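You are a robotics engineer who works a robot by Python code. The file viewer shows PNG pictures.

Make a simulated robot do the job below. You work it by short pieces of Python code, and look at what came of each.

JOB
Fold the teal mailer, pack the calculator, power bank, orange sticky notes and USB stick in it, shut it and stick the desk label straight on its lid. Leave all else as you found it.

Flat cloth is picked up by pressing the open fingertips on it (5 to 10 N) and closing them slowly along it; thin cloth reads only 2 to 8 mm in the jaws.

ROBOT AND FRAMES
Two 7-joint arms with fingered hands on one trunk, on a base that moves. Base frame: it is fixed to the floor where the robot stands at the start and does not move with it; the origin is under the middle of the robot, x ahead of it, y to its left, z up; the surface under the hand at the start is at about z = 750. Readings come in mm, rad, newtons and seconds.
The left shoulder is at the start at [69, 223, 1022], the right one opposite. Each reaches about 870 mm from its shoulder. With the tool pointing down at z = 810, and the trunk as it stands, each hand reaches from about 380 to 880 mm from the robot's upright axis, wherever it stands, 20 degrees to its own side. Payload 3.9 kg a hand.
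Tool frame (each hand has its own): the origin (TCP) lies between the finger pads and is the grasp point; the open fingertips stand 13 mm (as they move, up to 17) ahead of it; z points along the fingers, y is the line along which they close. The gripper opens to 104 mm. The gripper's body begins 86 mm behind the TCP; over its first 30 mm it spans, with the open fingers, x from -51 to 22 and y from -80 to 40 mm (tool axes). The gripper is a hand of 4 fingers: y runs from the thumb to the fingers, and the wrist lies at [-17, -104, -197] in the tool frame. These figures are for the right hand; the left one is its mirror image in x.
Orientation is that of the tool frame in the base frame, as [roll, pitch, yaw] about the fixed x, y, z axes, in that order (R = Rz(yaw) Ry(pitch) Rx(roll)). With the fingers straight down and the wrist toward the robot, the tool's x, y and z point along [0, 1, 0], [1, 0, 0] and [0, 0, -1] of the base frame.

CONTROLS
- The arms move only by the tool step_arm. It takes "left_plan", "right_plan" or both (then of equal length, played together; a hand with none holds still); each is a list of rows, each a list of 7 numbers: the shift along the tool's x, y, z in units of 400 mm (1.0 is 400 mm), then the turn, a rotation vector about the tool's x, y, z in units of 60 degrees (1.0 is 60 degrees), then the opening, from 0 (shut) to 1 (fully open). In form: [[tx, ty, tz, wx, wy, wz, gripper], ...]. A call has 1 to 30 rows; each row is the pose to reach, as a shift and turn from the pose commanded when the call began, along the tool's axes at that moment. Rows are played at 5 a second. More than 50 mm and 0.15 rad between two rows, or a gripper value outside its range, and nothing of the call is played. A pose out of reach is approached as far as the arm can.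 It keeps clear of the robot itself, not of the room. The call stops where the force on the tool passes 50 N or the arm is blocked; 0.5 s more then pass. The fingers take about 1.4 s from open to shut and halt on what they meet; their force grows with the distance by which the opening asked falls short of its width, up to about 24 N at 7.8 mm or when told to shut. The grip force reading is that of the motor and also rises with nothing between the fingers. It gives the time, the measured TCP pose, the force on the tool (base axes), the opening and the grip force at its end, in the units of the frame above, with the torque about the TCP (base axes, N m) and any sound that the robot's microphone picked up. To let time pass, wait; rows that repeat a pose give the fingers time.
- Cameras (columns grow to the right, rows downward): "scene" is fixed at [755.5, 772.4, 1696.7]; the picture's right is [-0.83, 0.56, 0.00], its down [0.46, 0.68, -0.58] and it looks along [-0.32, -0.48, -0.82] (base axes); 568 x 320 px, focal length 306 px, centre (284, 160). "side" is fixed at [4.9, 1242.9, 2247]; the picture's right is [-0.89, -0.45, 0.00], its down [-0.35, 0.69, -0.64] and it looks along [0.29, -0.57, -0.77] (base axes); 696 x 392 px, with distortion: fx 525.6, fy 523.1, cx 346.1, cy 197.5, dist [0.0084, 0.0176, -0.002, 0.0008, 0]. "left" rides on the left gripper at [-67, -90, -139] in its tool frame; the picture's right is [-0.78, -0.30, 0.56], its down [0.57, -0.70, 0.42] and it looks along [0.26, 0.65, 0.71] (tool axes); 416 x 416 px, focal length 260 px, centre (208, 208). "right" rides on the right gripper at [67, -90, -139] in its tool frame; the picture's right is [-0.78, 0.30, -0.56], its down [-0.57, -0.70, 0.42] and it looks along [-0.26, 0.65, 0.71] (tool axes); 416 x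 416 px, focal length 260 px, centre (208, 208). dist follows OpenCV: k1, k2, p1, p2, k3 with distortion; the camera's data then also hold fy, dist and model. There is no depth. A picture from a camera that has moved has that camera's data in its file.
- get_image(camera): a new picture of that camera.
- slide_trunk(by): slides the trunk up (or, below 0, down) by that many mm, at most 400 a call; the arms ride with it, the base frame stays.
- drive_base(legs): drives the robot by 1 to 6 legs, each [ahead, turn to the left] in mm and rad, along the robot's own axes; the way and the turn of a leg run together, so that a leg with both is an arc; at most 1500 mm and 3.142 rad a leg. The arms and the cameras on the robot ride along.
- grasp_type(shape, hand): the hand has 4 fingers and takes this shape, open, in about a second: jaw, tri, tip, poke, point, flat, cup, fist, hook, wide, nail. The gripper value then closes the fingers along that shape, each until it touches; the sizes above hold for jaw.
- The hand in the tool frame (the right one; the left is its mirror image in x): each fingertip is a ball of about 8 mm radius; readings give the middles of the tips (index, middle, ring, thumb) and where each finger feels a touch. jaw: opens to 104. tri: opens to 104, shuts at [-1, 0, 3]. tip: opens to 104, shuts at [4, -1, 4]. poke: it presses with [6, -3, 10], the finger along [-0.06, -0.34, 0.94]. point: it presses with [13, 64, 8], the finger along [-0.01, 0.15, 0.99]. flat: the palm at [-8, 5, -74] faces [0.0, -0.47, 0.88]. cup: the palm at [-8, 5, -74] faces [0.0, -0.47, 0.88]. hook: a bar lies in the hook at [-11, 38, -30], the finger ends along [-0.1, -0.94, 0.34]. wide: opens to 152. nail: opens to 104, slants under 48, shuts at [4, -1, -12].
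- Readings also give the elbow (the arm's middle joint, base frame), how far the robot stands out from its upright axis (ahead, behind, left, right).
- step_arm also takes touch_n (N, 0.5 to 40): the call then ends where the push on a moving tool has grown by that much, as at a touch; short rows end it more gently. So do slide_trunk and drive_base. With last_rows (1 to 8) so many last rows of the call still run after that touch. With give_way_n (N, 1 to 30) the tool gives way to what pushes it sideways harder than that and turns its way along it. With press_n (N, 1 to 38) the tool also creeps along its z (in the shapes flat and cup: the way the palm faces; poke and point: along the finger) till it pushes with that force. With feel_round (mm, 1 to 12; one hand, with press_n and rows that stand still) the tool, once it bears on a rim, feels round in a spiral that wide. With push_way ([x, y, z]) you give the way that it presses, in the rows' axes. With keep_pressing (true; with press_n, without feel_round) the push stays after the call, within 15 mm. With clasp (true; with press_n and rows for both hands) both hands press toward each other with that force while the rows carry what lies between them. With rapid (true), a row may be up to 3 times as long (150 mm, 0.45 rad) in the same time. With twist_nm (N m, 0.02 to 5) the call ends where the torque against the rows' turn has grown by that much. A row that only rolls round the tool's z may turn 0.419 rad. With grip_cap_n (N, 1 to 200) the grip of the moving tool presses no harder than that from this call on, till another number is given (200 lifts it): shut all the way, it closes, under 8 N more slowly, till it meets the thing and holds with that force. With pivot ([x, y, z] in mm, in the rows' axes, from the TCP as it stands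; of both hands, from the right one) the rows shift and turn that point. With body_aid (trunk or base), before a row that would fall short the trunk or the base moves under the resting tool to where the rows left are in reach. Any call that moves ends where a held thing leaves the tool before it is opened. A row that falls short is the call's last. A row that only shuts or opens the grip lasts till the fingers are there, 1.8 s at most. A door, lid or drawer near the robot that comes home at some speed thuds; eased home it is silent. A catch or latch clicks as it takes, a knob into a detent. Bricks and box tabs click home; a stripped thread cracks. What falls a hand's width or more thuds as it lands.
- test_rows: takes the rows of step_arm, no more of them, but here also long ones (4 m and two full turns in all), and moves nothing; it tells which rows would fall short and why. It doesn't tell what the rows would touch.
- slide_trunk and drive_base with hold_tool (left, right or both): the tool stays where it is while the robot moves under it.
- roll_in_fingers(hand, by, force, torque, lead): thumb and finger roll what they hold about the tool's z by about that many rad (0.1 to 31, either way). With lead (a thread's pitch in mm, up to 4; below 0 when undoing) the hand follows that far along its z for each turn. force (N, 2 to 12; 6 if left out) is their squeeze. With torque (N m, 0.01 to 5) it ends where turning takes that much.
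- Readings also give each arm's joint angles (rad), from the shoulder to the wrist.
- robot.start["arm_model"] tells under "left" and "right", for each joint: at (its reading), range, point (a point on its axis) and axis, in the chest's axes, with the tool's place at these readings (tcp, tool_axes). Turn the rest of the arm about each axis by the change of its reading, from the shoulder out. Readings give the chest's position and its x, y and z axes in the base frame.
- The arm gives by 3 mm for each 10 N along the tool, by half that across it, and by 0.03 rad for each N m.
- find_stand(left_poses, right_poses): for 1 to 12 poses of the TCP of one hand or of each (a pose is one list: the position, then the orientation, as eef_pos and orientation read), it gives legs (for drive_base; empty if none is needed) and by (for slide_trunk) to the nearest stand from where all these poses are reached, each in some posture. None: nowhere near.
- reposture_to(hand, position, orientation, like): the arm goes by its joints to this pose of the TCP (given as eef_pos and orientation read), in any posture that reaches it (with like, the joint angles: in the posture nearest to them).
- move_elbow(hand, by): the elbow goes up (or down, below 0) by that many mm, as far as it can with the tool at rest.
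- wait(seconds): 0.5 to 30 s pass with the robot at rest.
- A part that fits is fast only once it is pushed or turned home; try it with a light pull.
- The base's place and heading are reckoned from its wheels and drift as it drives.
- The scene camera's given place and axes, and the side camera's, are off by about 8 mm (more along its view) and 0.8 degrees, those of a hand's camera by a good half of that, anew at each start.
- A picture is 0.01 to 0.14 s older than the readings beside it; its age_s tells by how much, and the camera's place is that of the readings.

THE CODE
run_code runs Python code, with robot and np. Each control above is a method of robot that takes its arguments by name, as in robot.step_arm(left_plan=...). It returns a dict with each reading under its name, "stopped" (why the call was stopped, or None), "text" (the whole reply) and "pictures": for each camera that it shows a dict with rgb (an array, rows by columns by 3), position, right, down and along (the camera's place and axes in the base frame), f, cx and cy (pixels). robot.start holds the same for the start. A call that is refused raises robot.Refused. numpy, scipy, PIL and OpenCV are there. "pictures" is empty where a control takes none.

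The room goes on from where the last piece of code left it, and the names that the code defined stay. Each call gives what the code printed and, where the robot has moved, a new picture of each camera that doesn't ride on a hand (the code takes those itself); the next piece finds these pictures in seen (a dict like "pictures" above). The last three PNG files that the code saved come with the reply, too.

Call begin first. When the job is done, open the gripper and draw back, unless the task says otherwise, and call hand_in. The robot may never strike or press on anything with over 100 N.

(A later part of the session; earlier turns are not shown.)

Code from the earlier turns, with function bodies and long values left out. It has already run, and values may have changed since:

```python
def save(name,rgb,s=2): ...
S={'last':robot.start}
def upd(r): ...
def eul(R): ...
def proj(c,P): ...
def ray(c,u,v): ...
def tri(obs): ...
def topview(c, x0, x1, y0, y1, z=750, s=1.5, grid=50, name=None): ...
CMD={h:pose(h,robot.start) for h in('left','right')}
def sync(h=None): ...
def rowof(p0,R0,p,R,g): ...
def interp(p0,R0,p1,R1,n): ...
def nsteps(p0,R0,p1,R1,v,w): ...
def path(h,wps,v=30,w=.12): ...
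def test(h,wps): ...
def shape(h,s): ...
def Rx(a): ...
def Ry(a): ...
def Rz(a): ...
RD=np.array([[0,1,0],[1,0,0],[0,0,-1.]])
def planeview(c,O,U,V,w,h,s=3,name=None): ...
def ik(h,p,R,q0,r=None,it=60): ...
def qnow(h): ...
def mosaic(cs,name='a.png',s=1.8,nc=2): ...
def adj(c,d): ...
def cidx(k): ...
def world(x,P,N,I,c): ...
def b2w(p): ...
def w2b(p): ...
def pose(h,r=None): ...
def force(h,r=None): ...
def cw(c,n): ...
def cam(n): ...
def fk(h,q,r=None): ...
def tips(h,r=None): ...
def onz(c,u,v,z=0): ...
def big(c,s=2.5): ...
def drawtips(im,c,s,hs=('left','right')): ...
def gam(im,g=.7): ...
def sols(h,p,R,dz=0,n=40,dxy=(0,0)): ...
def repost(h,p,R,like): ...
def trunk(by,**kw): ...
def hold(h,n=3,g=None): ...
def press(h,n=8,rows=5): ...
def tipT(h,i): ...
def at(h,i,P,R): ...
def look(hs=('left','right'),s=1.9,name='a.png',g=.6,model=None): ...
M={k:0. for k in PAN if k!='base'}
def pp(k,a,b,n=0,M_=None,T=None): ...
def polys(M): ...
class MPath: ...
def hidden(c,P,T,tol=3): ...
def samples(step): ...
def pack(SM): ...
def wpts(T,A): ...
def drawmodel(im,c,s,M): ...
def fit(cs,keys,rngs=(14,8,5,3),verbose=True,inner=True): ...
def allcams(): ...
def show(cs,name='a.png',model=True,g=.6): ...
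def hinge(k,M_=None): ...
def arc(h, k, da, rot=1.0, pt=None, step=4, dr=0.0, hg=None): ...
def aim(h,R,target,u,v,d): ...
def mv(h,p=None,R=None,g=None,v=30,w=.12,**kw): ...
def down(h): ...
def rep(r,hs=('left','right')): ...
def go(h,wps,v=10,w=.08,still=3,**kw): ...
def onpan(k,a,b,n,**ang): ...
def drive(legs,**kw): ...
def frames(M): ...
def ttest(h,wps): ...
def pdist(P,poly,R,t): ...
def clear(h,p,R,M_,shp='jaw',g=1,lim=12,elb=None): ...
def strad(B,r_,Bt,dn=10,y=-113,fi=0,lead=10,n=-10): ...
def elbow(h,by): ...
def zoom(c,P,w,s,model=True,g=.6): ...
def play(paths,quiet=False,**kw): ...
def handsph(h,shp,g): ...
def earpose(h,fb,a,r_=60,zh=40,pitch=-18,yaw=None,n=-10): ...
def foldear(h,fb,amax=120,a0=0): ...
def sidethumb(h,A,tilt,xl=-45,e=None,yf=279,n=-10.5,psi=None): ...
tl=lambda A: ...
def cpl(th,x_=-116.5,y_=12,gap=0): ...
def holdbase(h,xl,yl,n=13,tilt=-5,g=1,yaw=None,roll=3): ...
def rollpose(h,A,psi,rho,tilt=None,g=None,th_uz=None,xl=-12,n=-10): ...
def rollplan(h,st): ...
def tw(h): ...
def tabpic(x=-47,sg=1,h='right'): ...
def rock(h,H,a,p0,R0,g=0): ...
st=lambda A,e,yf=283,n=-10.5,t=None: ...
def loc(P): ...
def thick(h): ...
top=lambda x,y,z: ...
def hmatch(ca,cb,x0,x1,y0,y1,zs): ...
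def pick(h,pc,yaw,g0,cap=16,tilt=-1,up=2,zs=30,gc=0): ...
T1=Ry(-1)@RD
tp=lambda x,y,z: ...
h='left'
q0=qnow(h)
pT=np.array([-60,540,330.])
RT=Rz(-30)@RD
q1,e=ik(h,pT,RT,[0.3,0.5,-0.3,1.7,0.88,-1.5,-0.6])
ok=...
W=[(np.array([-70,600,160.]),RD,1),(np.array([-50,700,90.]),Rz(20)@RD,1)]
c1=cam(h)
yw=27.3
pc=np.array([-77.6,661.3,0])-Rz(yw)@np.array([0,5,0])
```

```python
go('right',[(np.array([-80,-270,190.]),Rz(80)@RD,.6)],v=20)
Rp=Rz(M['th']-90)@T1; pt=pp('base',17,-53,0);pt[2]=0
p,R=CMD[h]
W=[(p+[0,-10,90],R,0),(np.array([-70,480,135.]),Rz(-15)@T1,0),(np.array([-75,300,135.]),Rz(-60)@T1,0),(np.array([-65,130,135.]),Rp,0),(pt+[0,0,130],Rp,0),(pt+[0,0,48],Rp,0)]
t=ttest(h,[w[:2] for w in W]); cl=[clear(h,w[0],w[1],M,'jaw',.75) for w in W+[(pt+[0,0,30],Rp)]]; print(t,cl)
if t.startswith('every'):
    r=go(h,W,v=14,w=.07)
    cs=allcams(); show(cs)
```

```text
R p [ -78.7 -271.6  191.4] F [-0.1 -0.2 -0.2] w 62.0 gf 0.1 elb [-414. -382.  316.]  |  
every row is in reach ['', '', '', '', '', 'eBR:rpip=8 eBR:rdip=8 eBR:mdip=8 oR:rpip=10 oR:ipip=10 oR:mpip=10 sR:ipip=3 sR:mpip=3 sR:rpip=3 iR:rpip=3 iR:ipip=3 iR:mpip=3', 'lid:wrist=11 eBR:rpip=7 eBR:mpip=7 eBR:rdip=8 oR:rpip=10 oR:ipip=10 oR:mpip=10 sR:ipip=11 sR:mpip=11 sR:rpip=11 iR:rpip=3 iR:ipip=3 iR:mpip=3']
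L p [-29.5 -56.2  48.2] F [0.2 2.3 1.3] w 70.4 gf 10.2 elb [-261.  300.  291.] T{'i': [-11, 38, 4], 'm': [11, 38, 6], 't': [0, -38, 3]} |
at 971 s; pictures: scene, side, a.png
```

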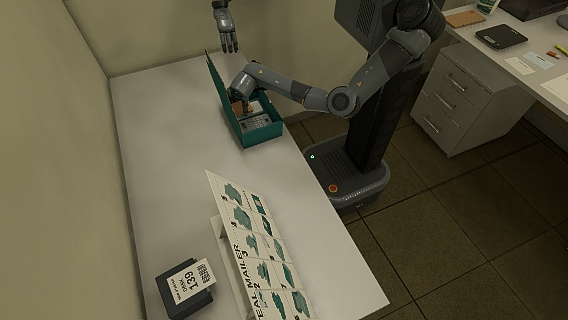

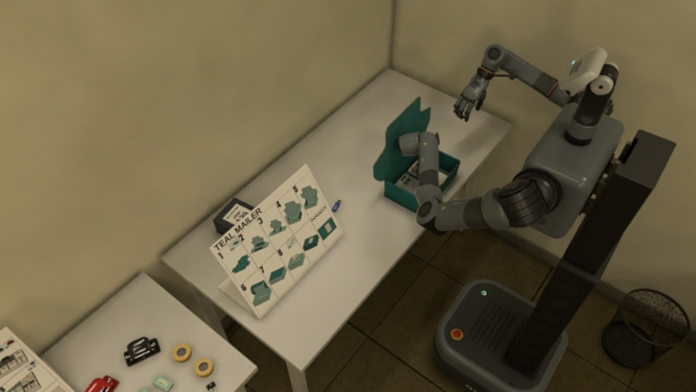

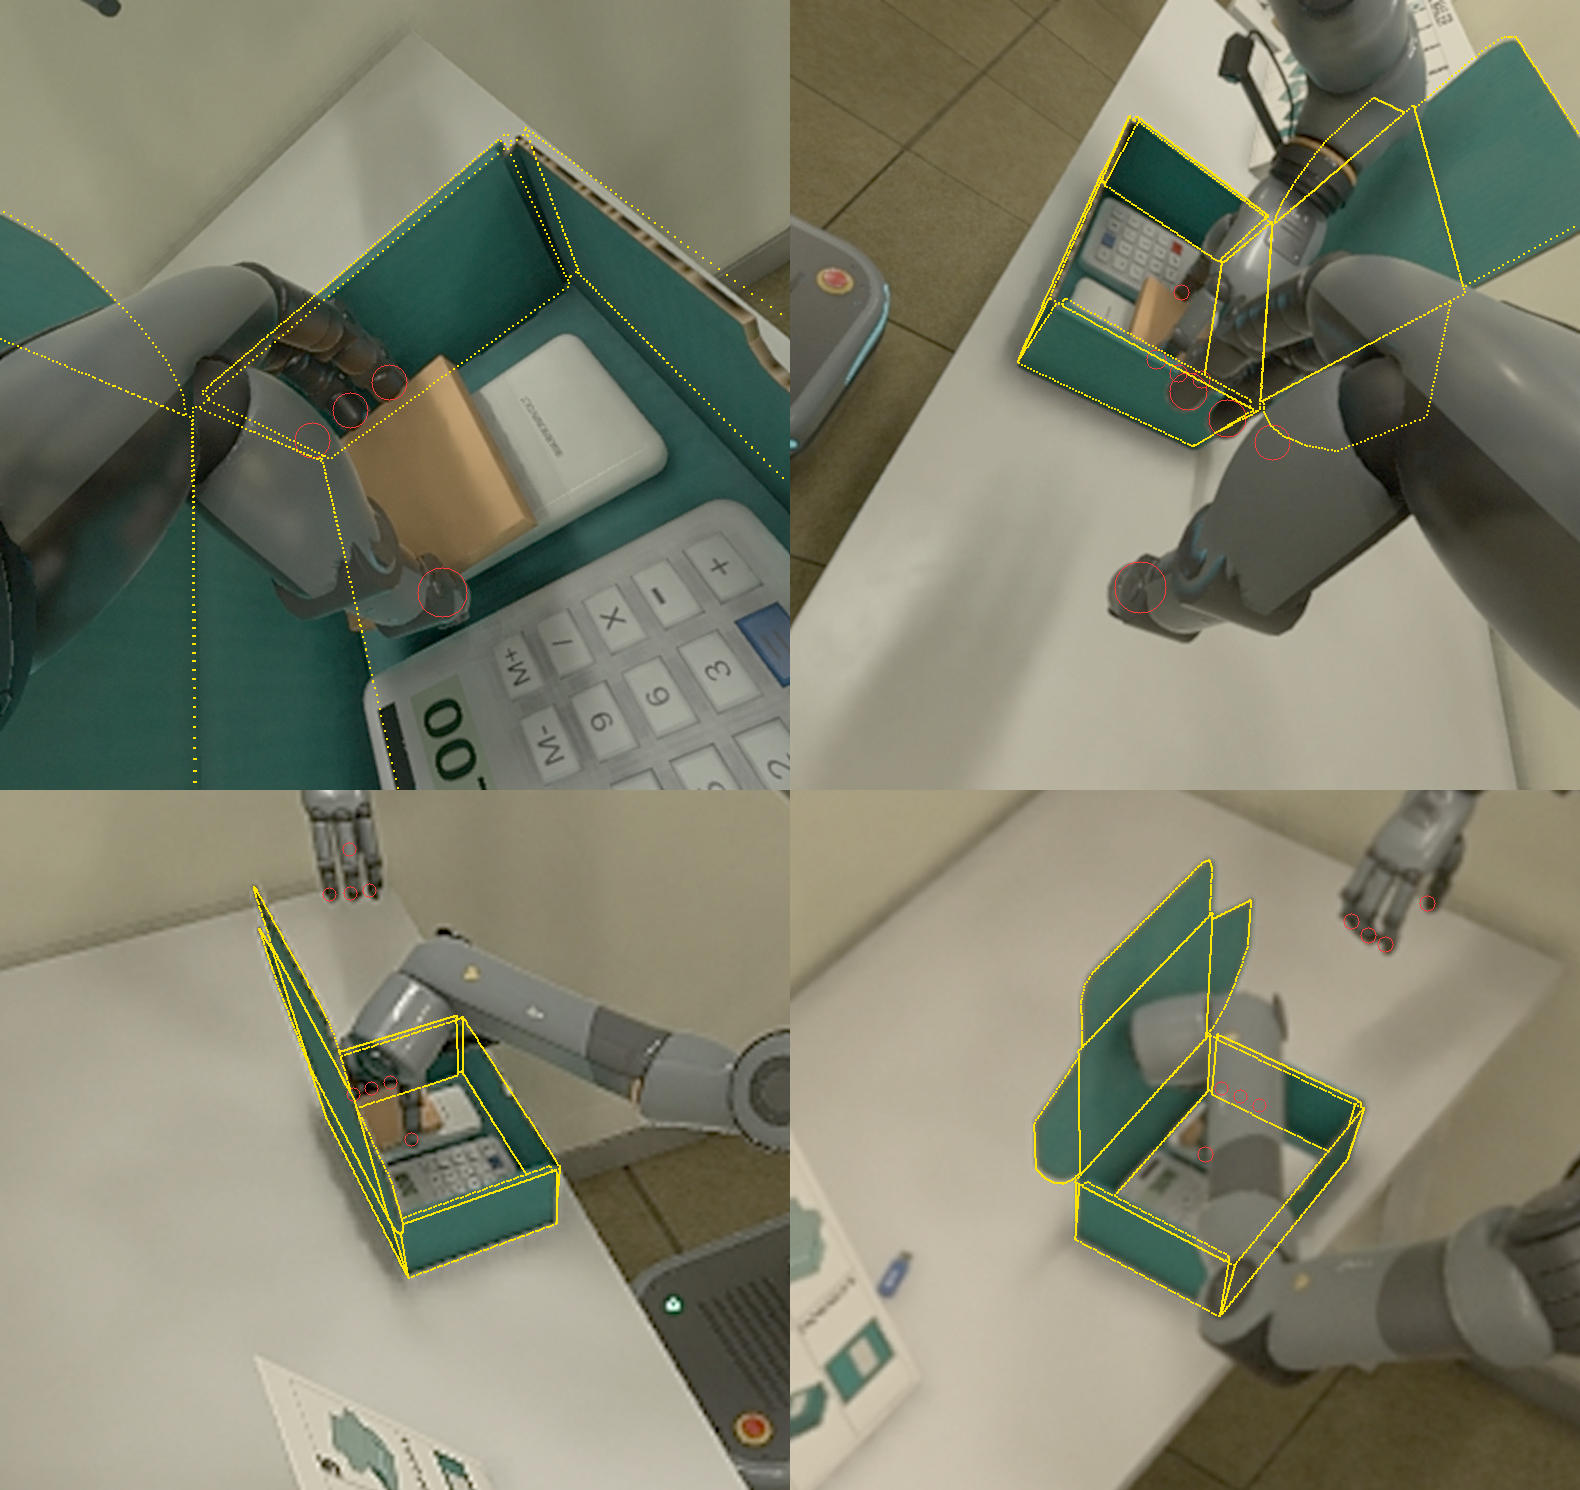

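```python
pt=pt+[-3,7,0]
r=go(h,[(pt+[0,0,44],Rp,0)],v=3,still=2)
r=go(h,[(pt+[0,0,26],Rp,0)],v=2,still=0,touch_n=2.5); print(tips(h).round(0))
sync(h)
r=play({h:hold(h,5,g=.77)},grip_cap_n=200)
p,R=CMD[h]
go(h,[(p+[0,2,20],R,.77),(p+[-10,5,105],R,.77),(np.array([-70,180,170.]),Rz(-70)@RD,.77)],v=12)
cs=allcams(); fit(cs,['x','y','th'],[4,4,2]); show(cs)
topview(cs[0],-150,50,-150,120,24,5,10,'b.png')
```

```text
L p [-32.7 -49.6  43.7] F [-0.3  0.2 -0.5] w 70.4 gf 10.2 elb [-267.  304.  286.] T{'i': [-12, 37, 4], 'm': [11, 38, 7], 't': [0, -38, 3]} |  
L p [-33.6 -50.3  35.1] F [0.1 0.6 0.2] w 70.4 gf 9.6 elb [-263.  304.  283.] T{'i': [-11, 37, 4], 'm': [12, 38, 5], 'r': [33, 38, 7], 't': [0, -38, 3]} | STOP stopped in row 7 (left hand): the force on the tool changed by as much as was asked; the c 
[[-44. -94.  32.]
 [-22. -95.  32.]
 [ -1. -90.  35.]
 [-35.  -6.  31.]]
L p [-33.6 -50.4  34.9] F [0.1 0.1 0.2] w 78.1 gf 0.1 elb [-268.  301.  285.]  |  
L p [-70.4 180.3 169.6] F [-0.   0.   0.1] w 78.1 gf 0.0 elb [-370.  496.  311.]  |  
x=-50.7±0.2 y=-5.2±0.2 th=0.8±0.1 n [131, 132, 233, 192] med 0.76
at 983 s; pictures: scene, side, a.png, b.png
```

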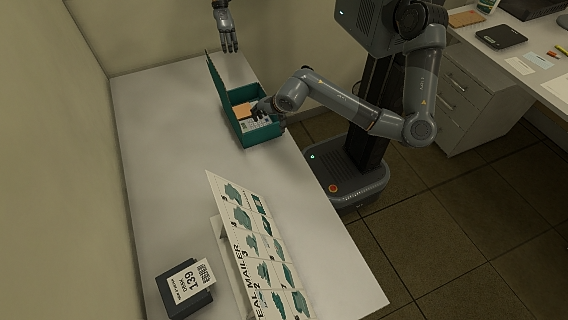

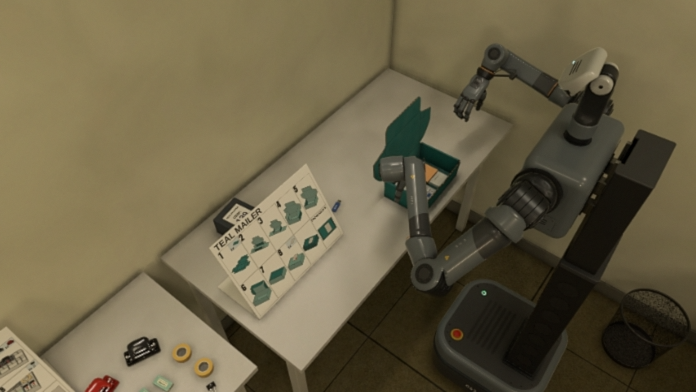

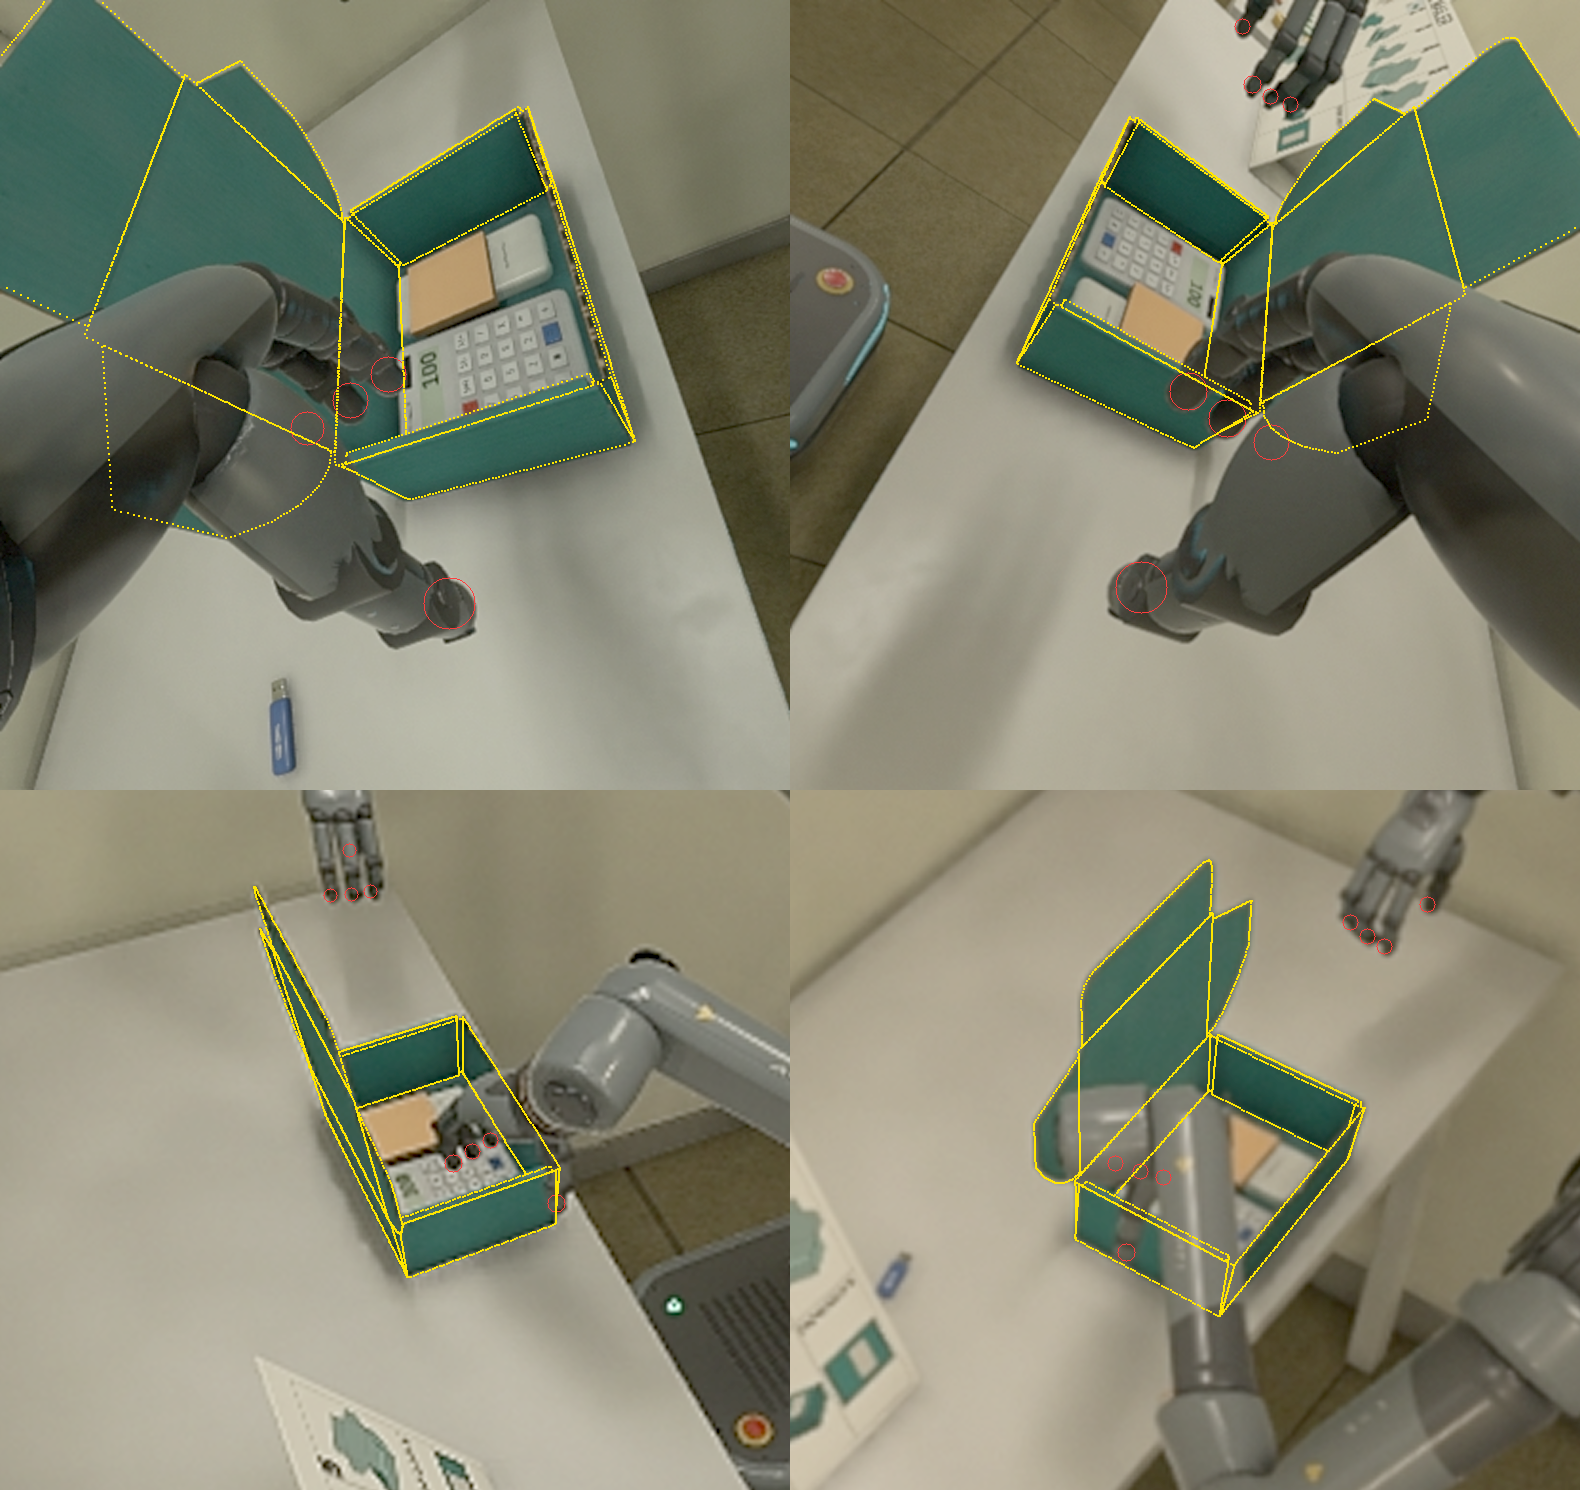

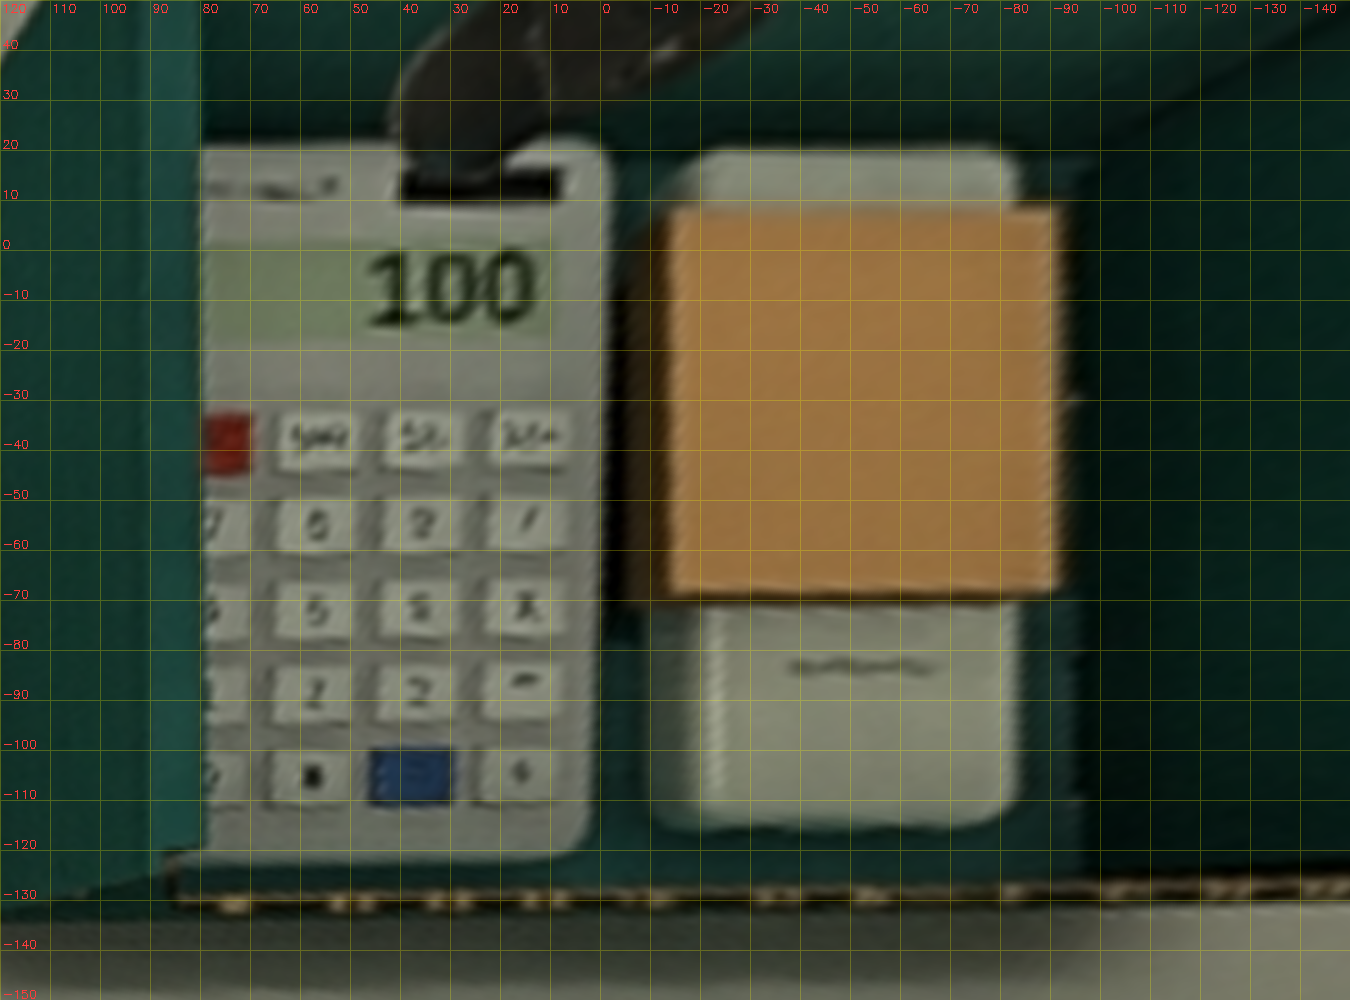

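```python
c1=cs[0]
a=topview(c1,100,200,220,330,8,6,10)
W=[(np.array([-60,270,170.]),Rz(-30)@RD,.5),(np.array([30,275,150.]),Rz(0)@RD,.5),(np.array([120,280,100.]),Rz(0)@RD,.5)]
t=ttest(h,[w[:2] for w in W]+[(np.array([148,272,13.]),Rz(0)@RD)]); print(t,[clear(h,w[0],w[1],M,'jaw',.5,lim=25) for w in W])
for yw in (-20,-10,0,10): print(yw,clear(h,np.array([148,272,13.]),Rz(yw)@RD,M,'jaw',.5,lim=25,elb=[-300,400,250]))
save('b.png',a,1)
```

```text
every row is in reach ['', '', 'dL:cam=23 CARD:rmcp=24']
-20 CARD:flange=17 table:mtip=0
-10 dL:cam=19 CARD:flange=28 table:mtip=0
0 dL:cam=8 CARD:palm3=36 table:mtip=0
10 dL:cam=11 CARD:palm2=40 table:mtip=0
at 983 s; pictures: scene, side, b.png
```

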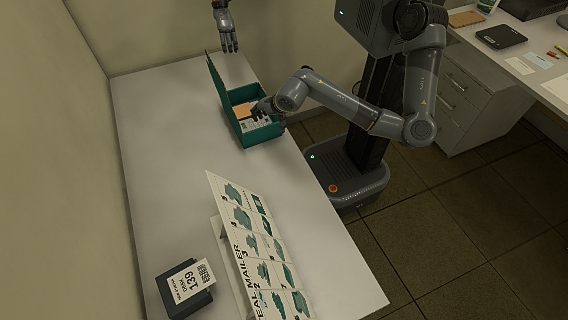

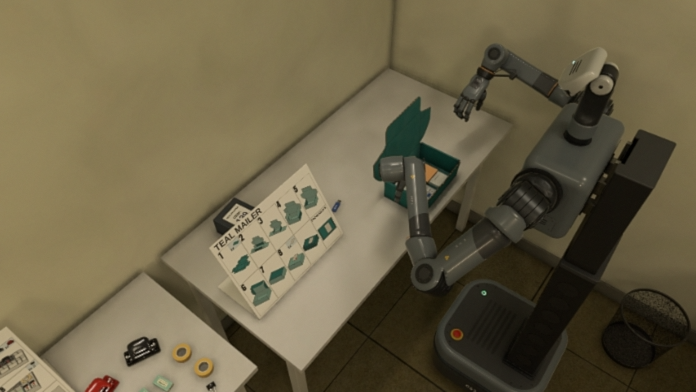

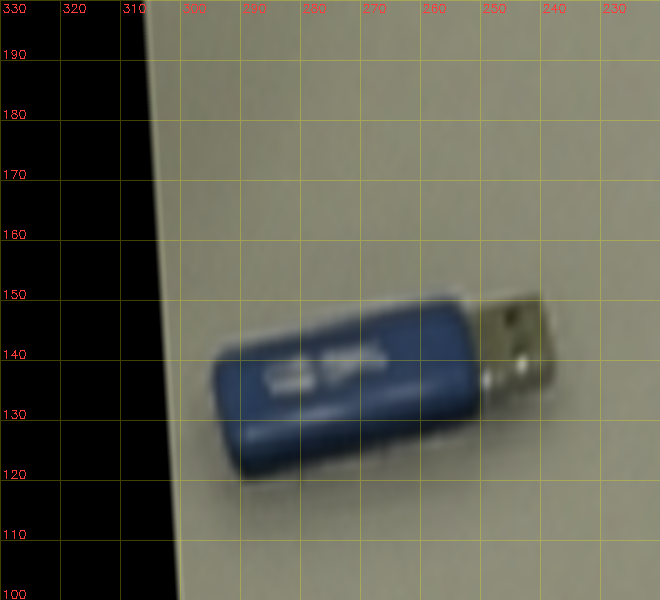

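```python
Ru=Rz(-4)@RD
W=[(np.array([-60,268,170.]),Rz(-30)@RD,.5),(np.array([20,272,160.]),Ru,.5),(np.array([138,273,150.]),Ru,.5),(np.array([138,273,60.]),Ru,.5)]
P=path(h,W,12,.08)
print(set(clear(h,q[0],q[1],M,'jaw',.5,lim=14) for q in P))
r=go(h,W,v=14)
c2=cam(h);a=topview(c2,100,200,220,330,8,6,10)
cs=allcams();show(cs)
save('b.png',a,1)
```

```text
{'', 'CARD:rpip=36', 'CARD:palm2=30', 'dL:cam=9 CARD:palm2=29', 'CARD:rmcp=34', 'CARD:palm2=33', 'CARD:rmcp=32', 'CARD:rmcp=33', 'CARD:rpip=37', 'dL:cam=11 CARD:palm2=28', 'CARD:palm2=29', 'CARD:rpp=35', 'CARD:palm2=31'}
L p [138.2 272.9  58. ] F [-0.2  0.3  0.1] w 52.1 gf 0.1 elb [-303.  393.  276.]  |
at 991 s; pictures: scene, side, a.png, b.png
```

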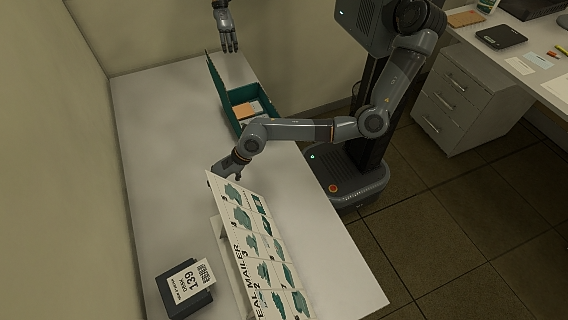

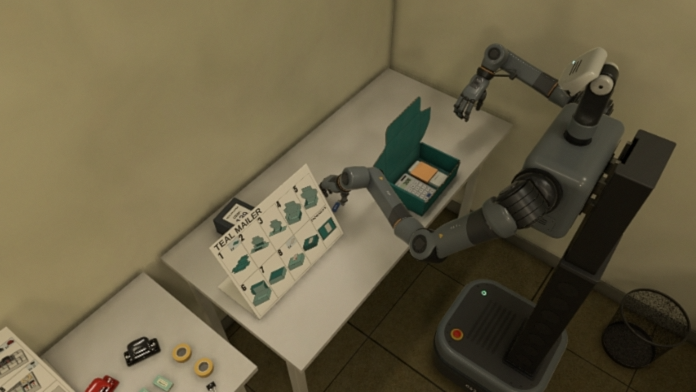

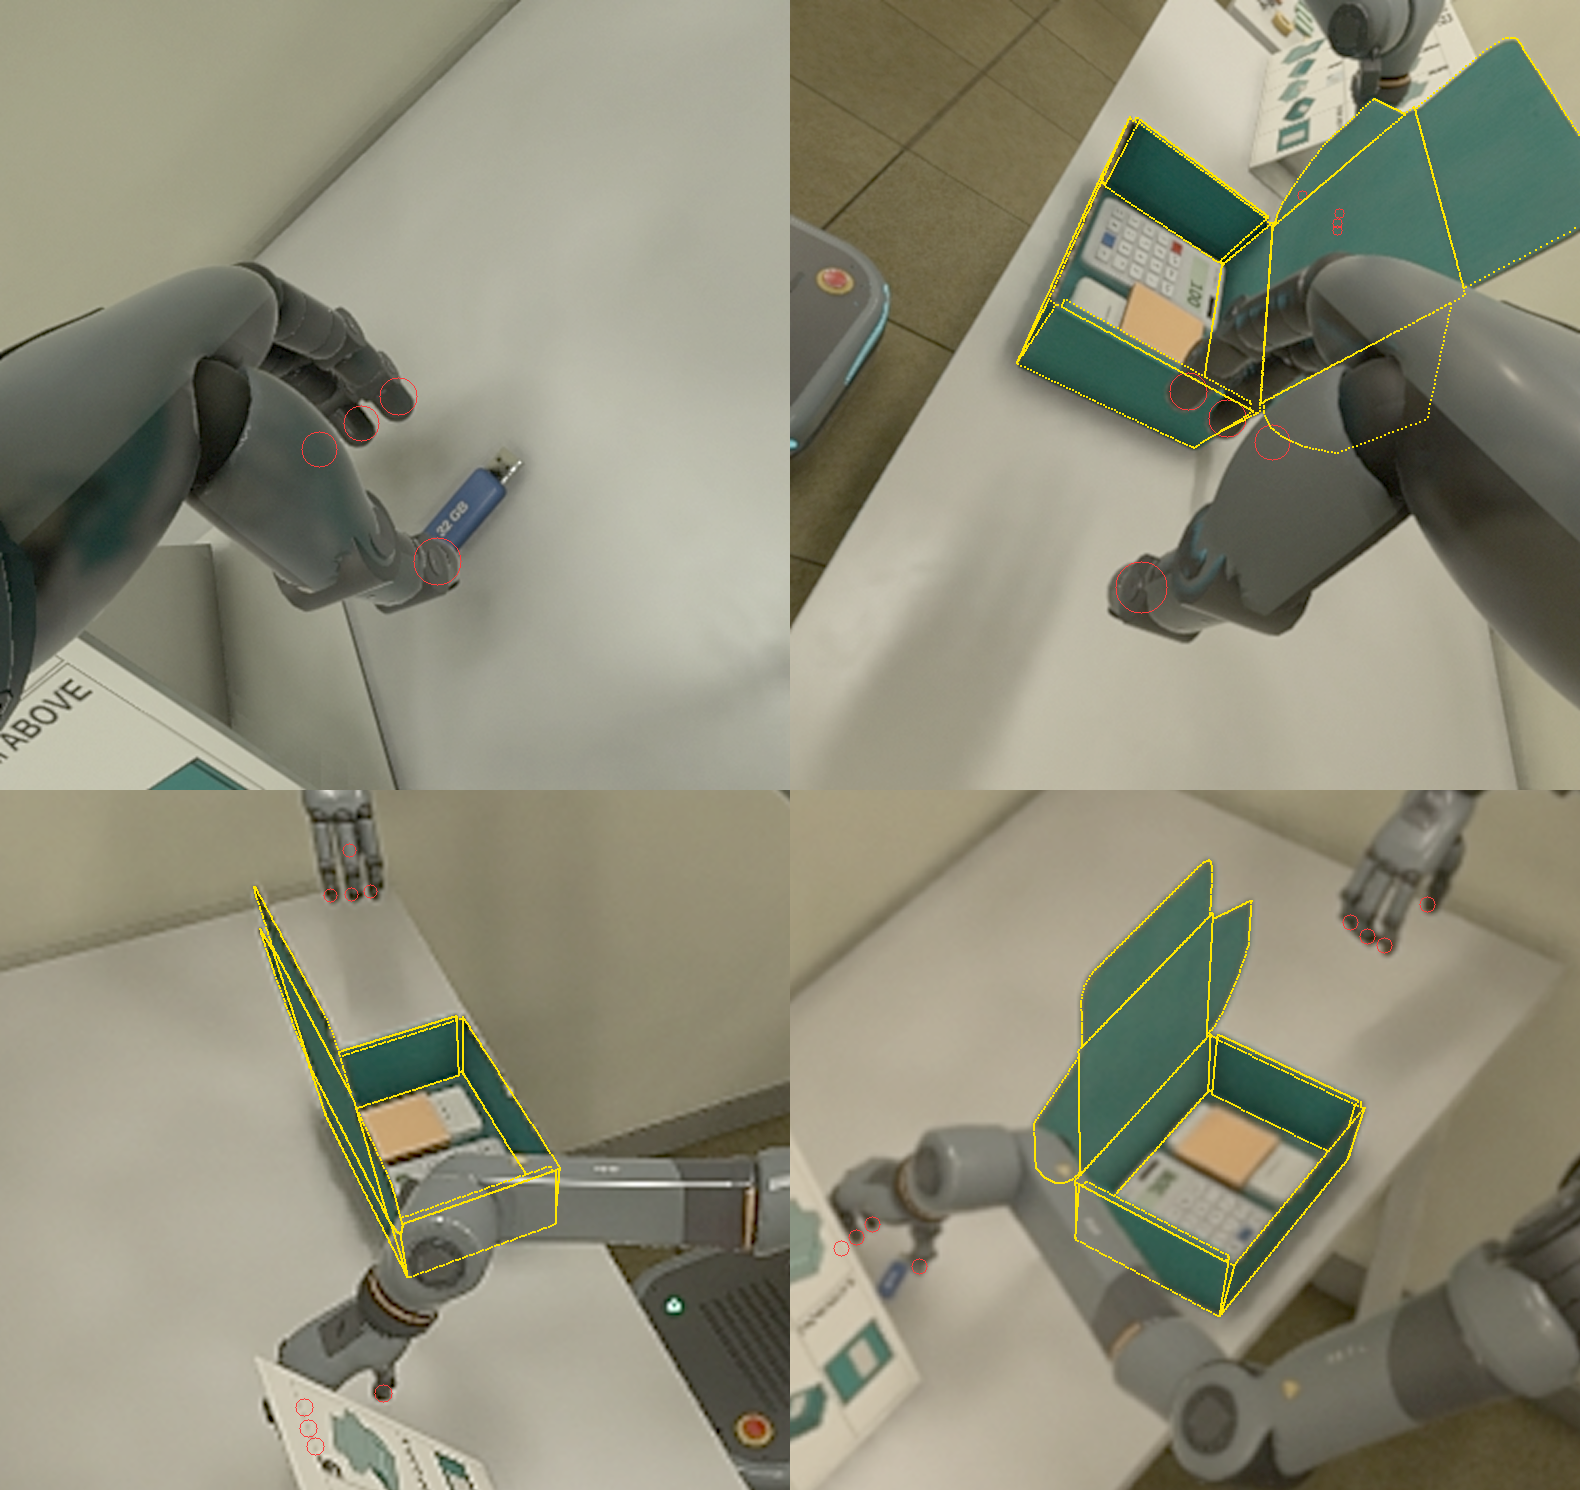

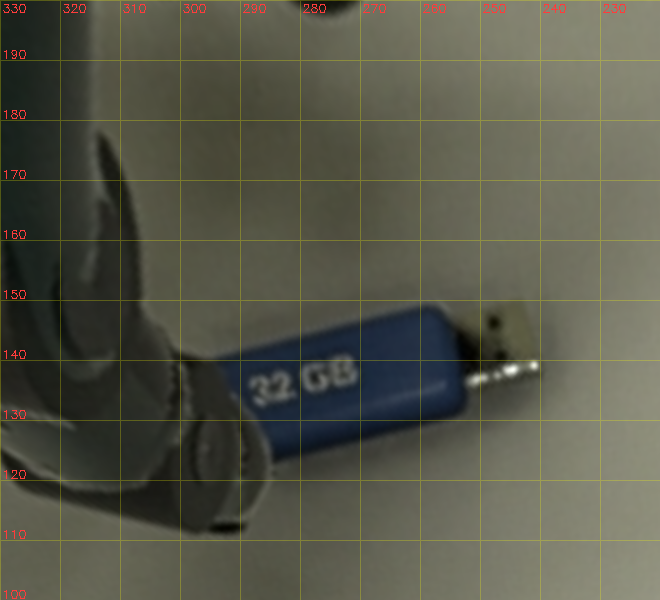

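```python
pick('left',np.array([137,274.5,0]),-2,.42,cap=8,up=1.0); print(S['last']['left_fingertips'])
```

```text
touch z 13.8 [[166.0, 266.0, 11.0], [168.0, 284.0, 10.0], [169.0, 306.0, 13.0], [106.0, 276.0, 11.0]]
L p [136.1 275.   14.1] F [-0.   0.   0.3] w 13.4 gf 8.0 elb [-307.  376.  267.] T{'i': [-8, 10, 6], 'm': [11, 9, 6], 't': [1, -9, 4]} |  
[[152.0, 267.0, 11.0], [151.0, 285.0, 11.0], [147.0, 305.0, 13.0], [121.0, 276.0, 11.0]]
L p [135.8 275.5  39.1] F [ 0.  0. -0.] w 14.0 gf 7.6 elb [-308.  384.  271.] T{'i': [-8, 10, 5], 'm': [11, 8, 6], 't': [-1, -10, 5]} |  
[[-7.7, 15.0, 2.3], [10.5, 14.9, 3.7], [30.6, 10.3, 1.1], [-0.6, -13.5, 2.6]]
at 1000 s; pictures: scene, side, b.png
```

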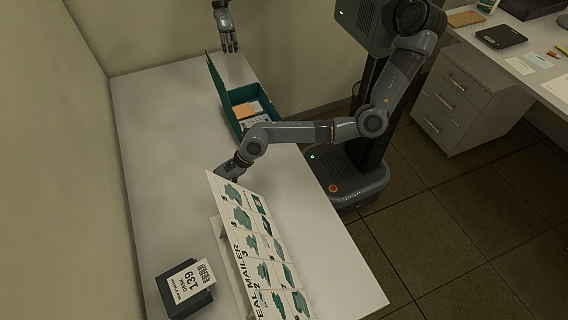

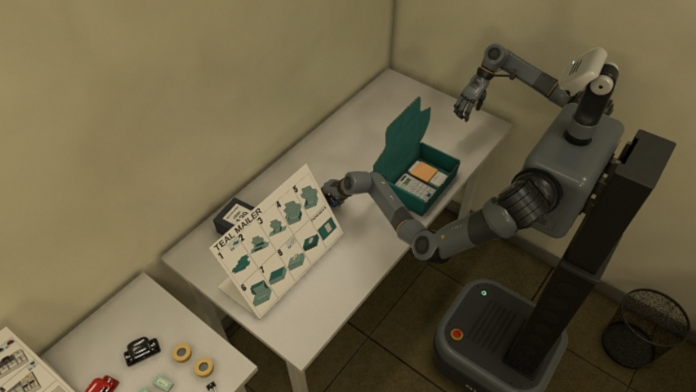

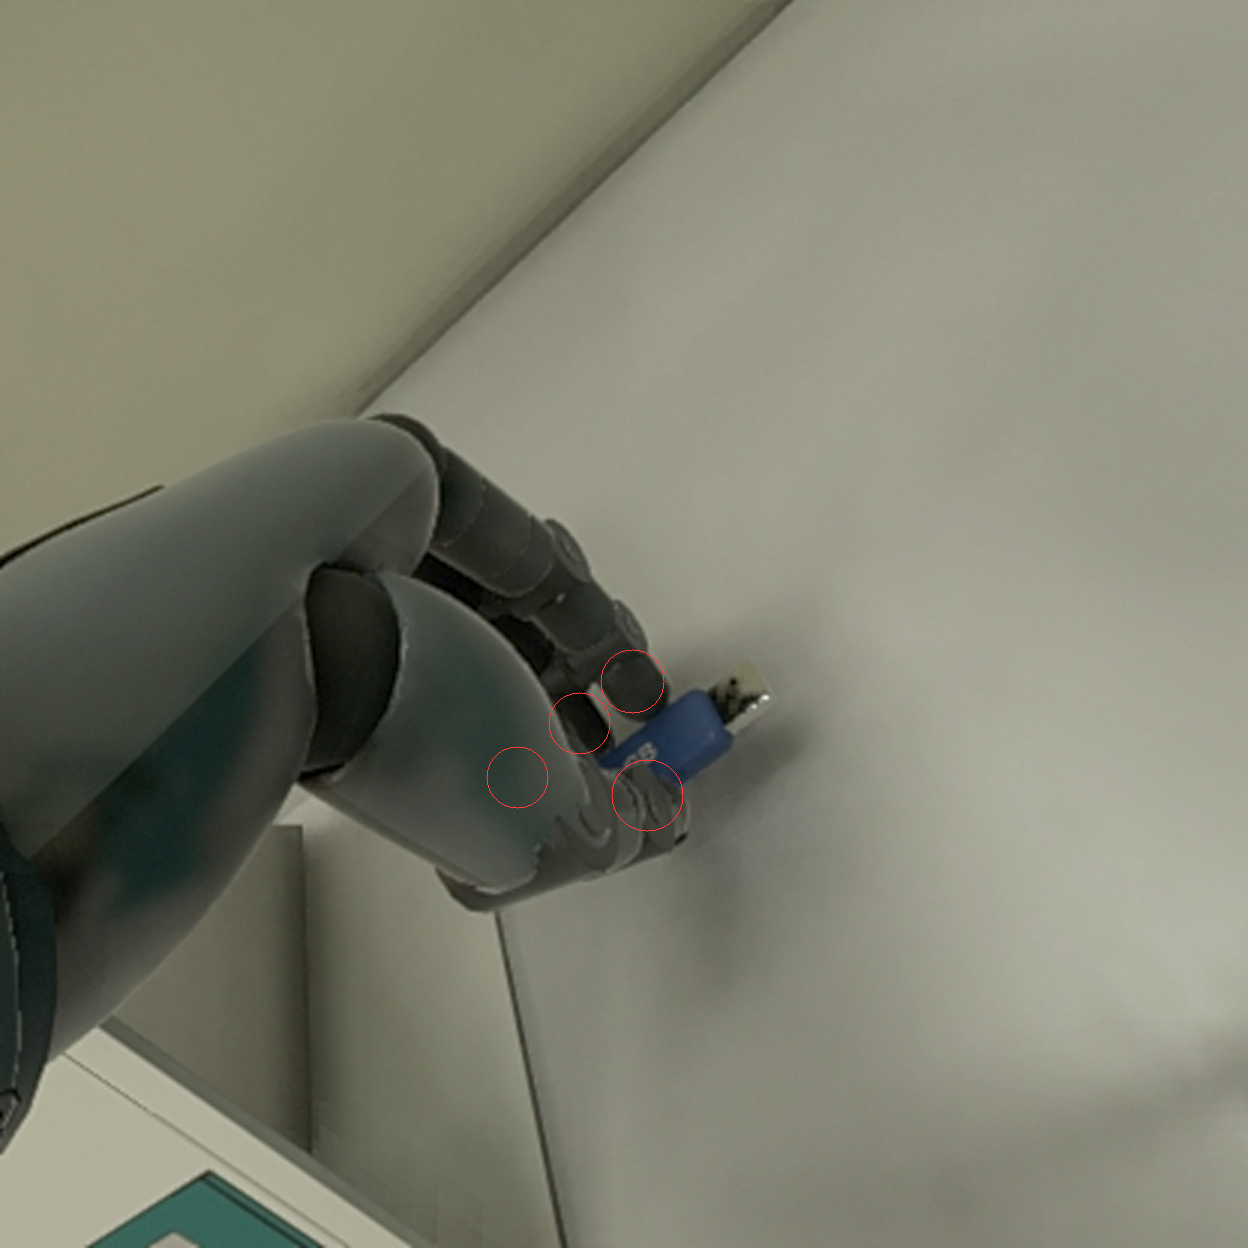

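```python
p,R=CMD[h];Rp=Rz(M['th']-90)@T1;pt=np.array([-28,-50,0.])
W=[(np.array([138,273,150.]),Rz(-4)@T1,0),(np.array([20,272,160.]),Rz(-4)@T1,0),(np.array([-60,262,160.]),Rz(-30)@T1,0),(np.array([-70,170,150.]),Rz(-75)@T1,0),(np.array([-50,40,140.]),Rp,0),(pt+[-3,0,125],Rp,0),(pt+[0,0,58],Rp,0)]
t=ttest(h,[w[:2] for w in W]);print(t,set(clear(h,q[0],q[1],M,'jaw',.2,lim=8) for q in path(h,W,12,.08)))
if t.startswith('every'):
    r=go(h,W,v=14,w=.07)
    r=go(h,[(pt+[0,0,36],Rp,0)],v=2,still=0,touch_n=2); print(tips(h).round(0))
    cs=allcams();show(cs)
```

```text
every row is in reach {'', 'CARD:rpip=35', 'CARD:rpip=36', 'dL:cam=7 CARD:palm2=28', 'CARD:palm2=30', 'CARD:palm2=28', 'dL:cam=7 CARD:palm2=27', 'CARD:rmcp=34', 'CARD:rpip=39', 'tuck:wrist=8', 'CARD:palm2=27', 'CARD:rmcp=32', 'CARD:palm2=31'}
L p [137.6 273.4 149.1] F [ 0.7  0.4 -0.4] w 0.9 gf 0.0 elb [-297.  410.  287.]  | STOP stopped in row 10 (left hand): the held thing left the tool; the commanded pose is now the {'heard': 'thud'}
L p [ 76.9 154.7 107.2] F [ 0.9 -0.7  0.6] w 0.0 gf 8.2 elb [-306.  404.  278.]  | STOP stopped in row 11 (left hand): the force on the tool changed by as much as was asked; the  
[[ 79. 145. 104.]
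 [ 86. 162. 104.]
 [ 99. 176. 107.]
 [ 74. 157. 105.]]
at 1018 s; pictures: scene, side, a.png
```

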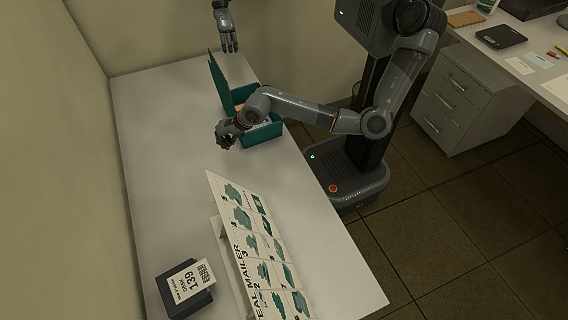

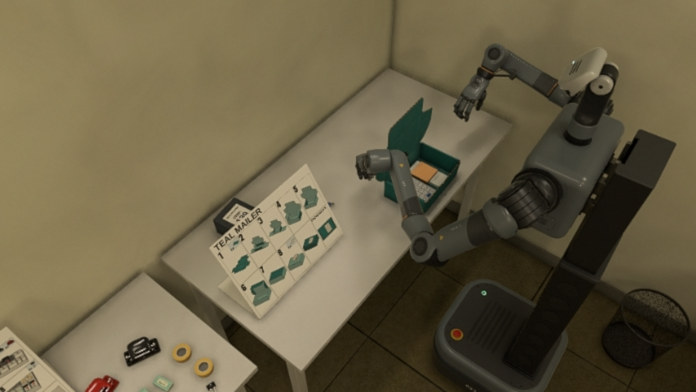

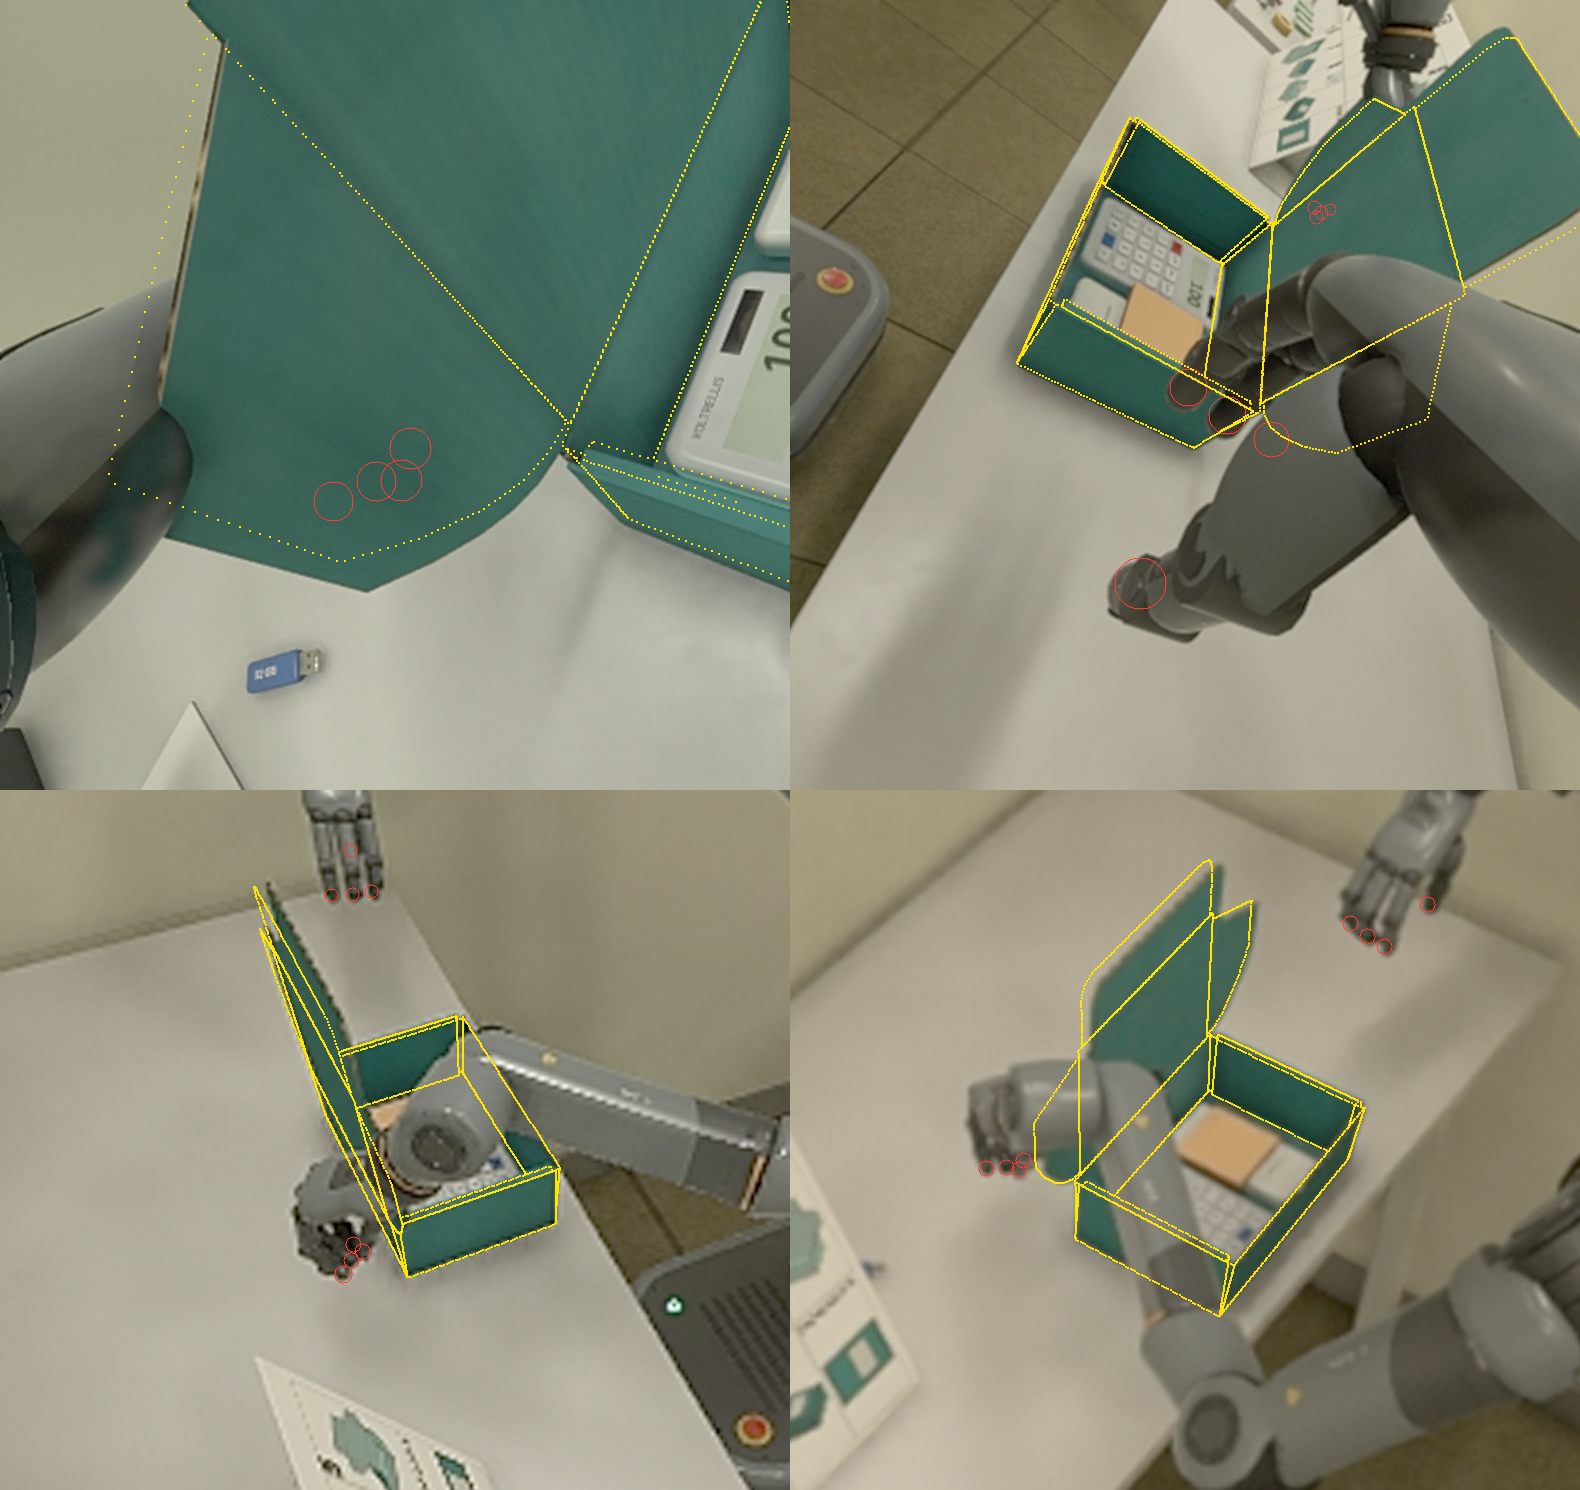

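```python
c1=cs[0]
r=go(h,[(np.array([138,273,150.]),Rz(-4)@T1,.5)],v=8,grip_cap_n=200)
c2=cam(h)
a=topview(c1,80,220,230,370,8,5,10);b=topview(c2,80,220,230,370,8,5,10)
save('b.png',np.hstack([a,b]),1)
cs=allcams();fit(cs,['x','y','th','lid','dL'],[4,4,2,8,15]);show(cs)
```

```text
L p [137.2 272.1 150.9] F [-0.2  0.2 -0.1] w 50.2 gf 0.0 elb [-295.  406.  291.]  |  
x=-49.4±0.2 y=-6.7±0.2 th=0.4±0.1 lid=2.2±0.1 dL=2.8±0.6 n [0, 243, 188, 207] med 0.84
at 1024 s; pictures: scene, side, b.png, a.png
```

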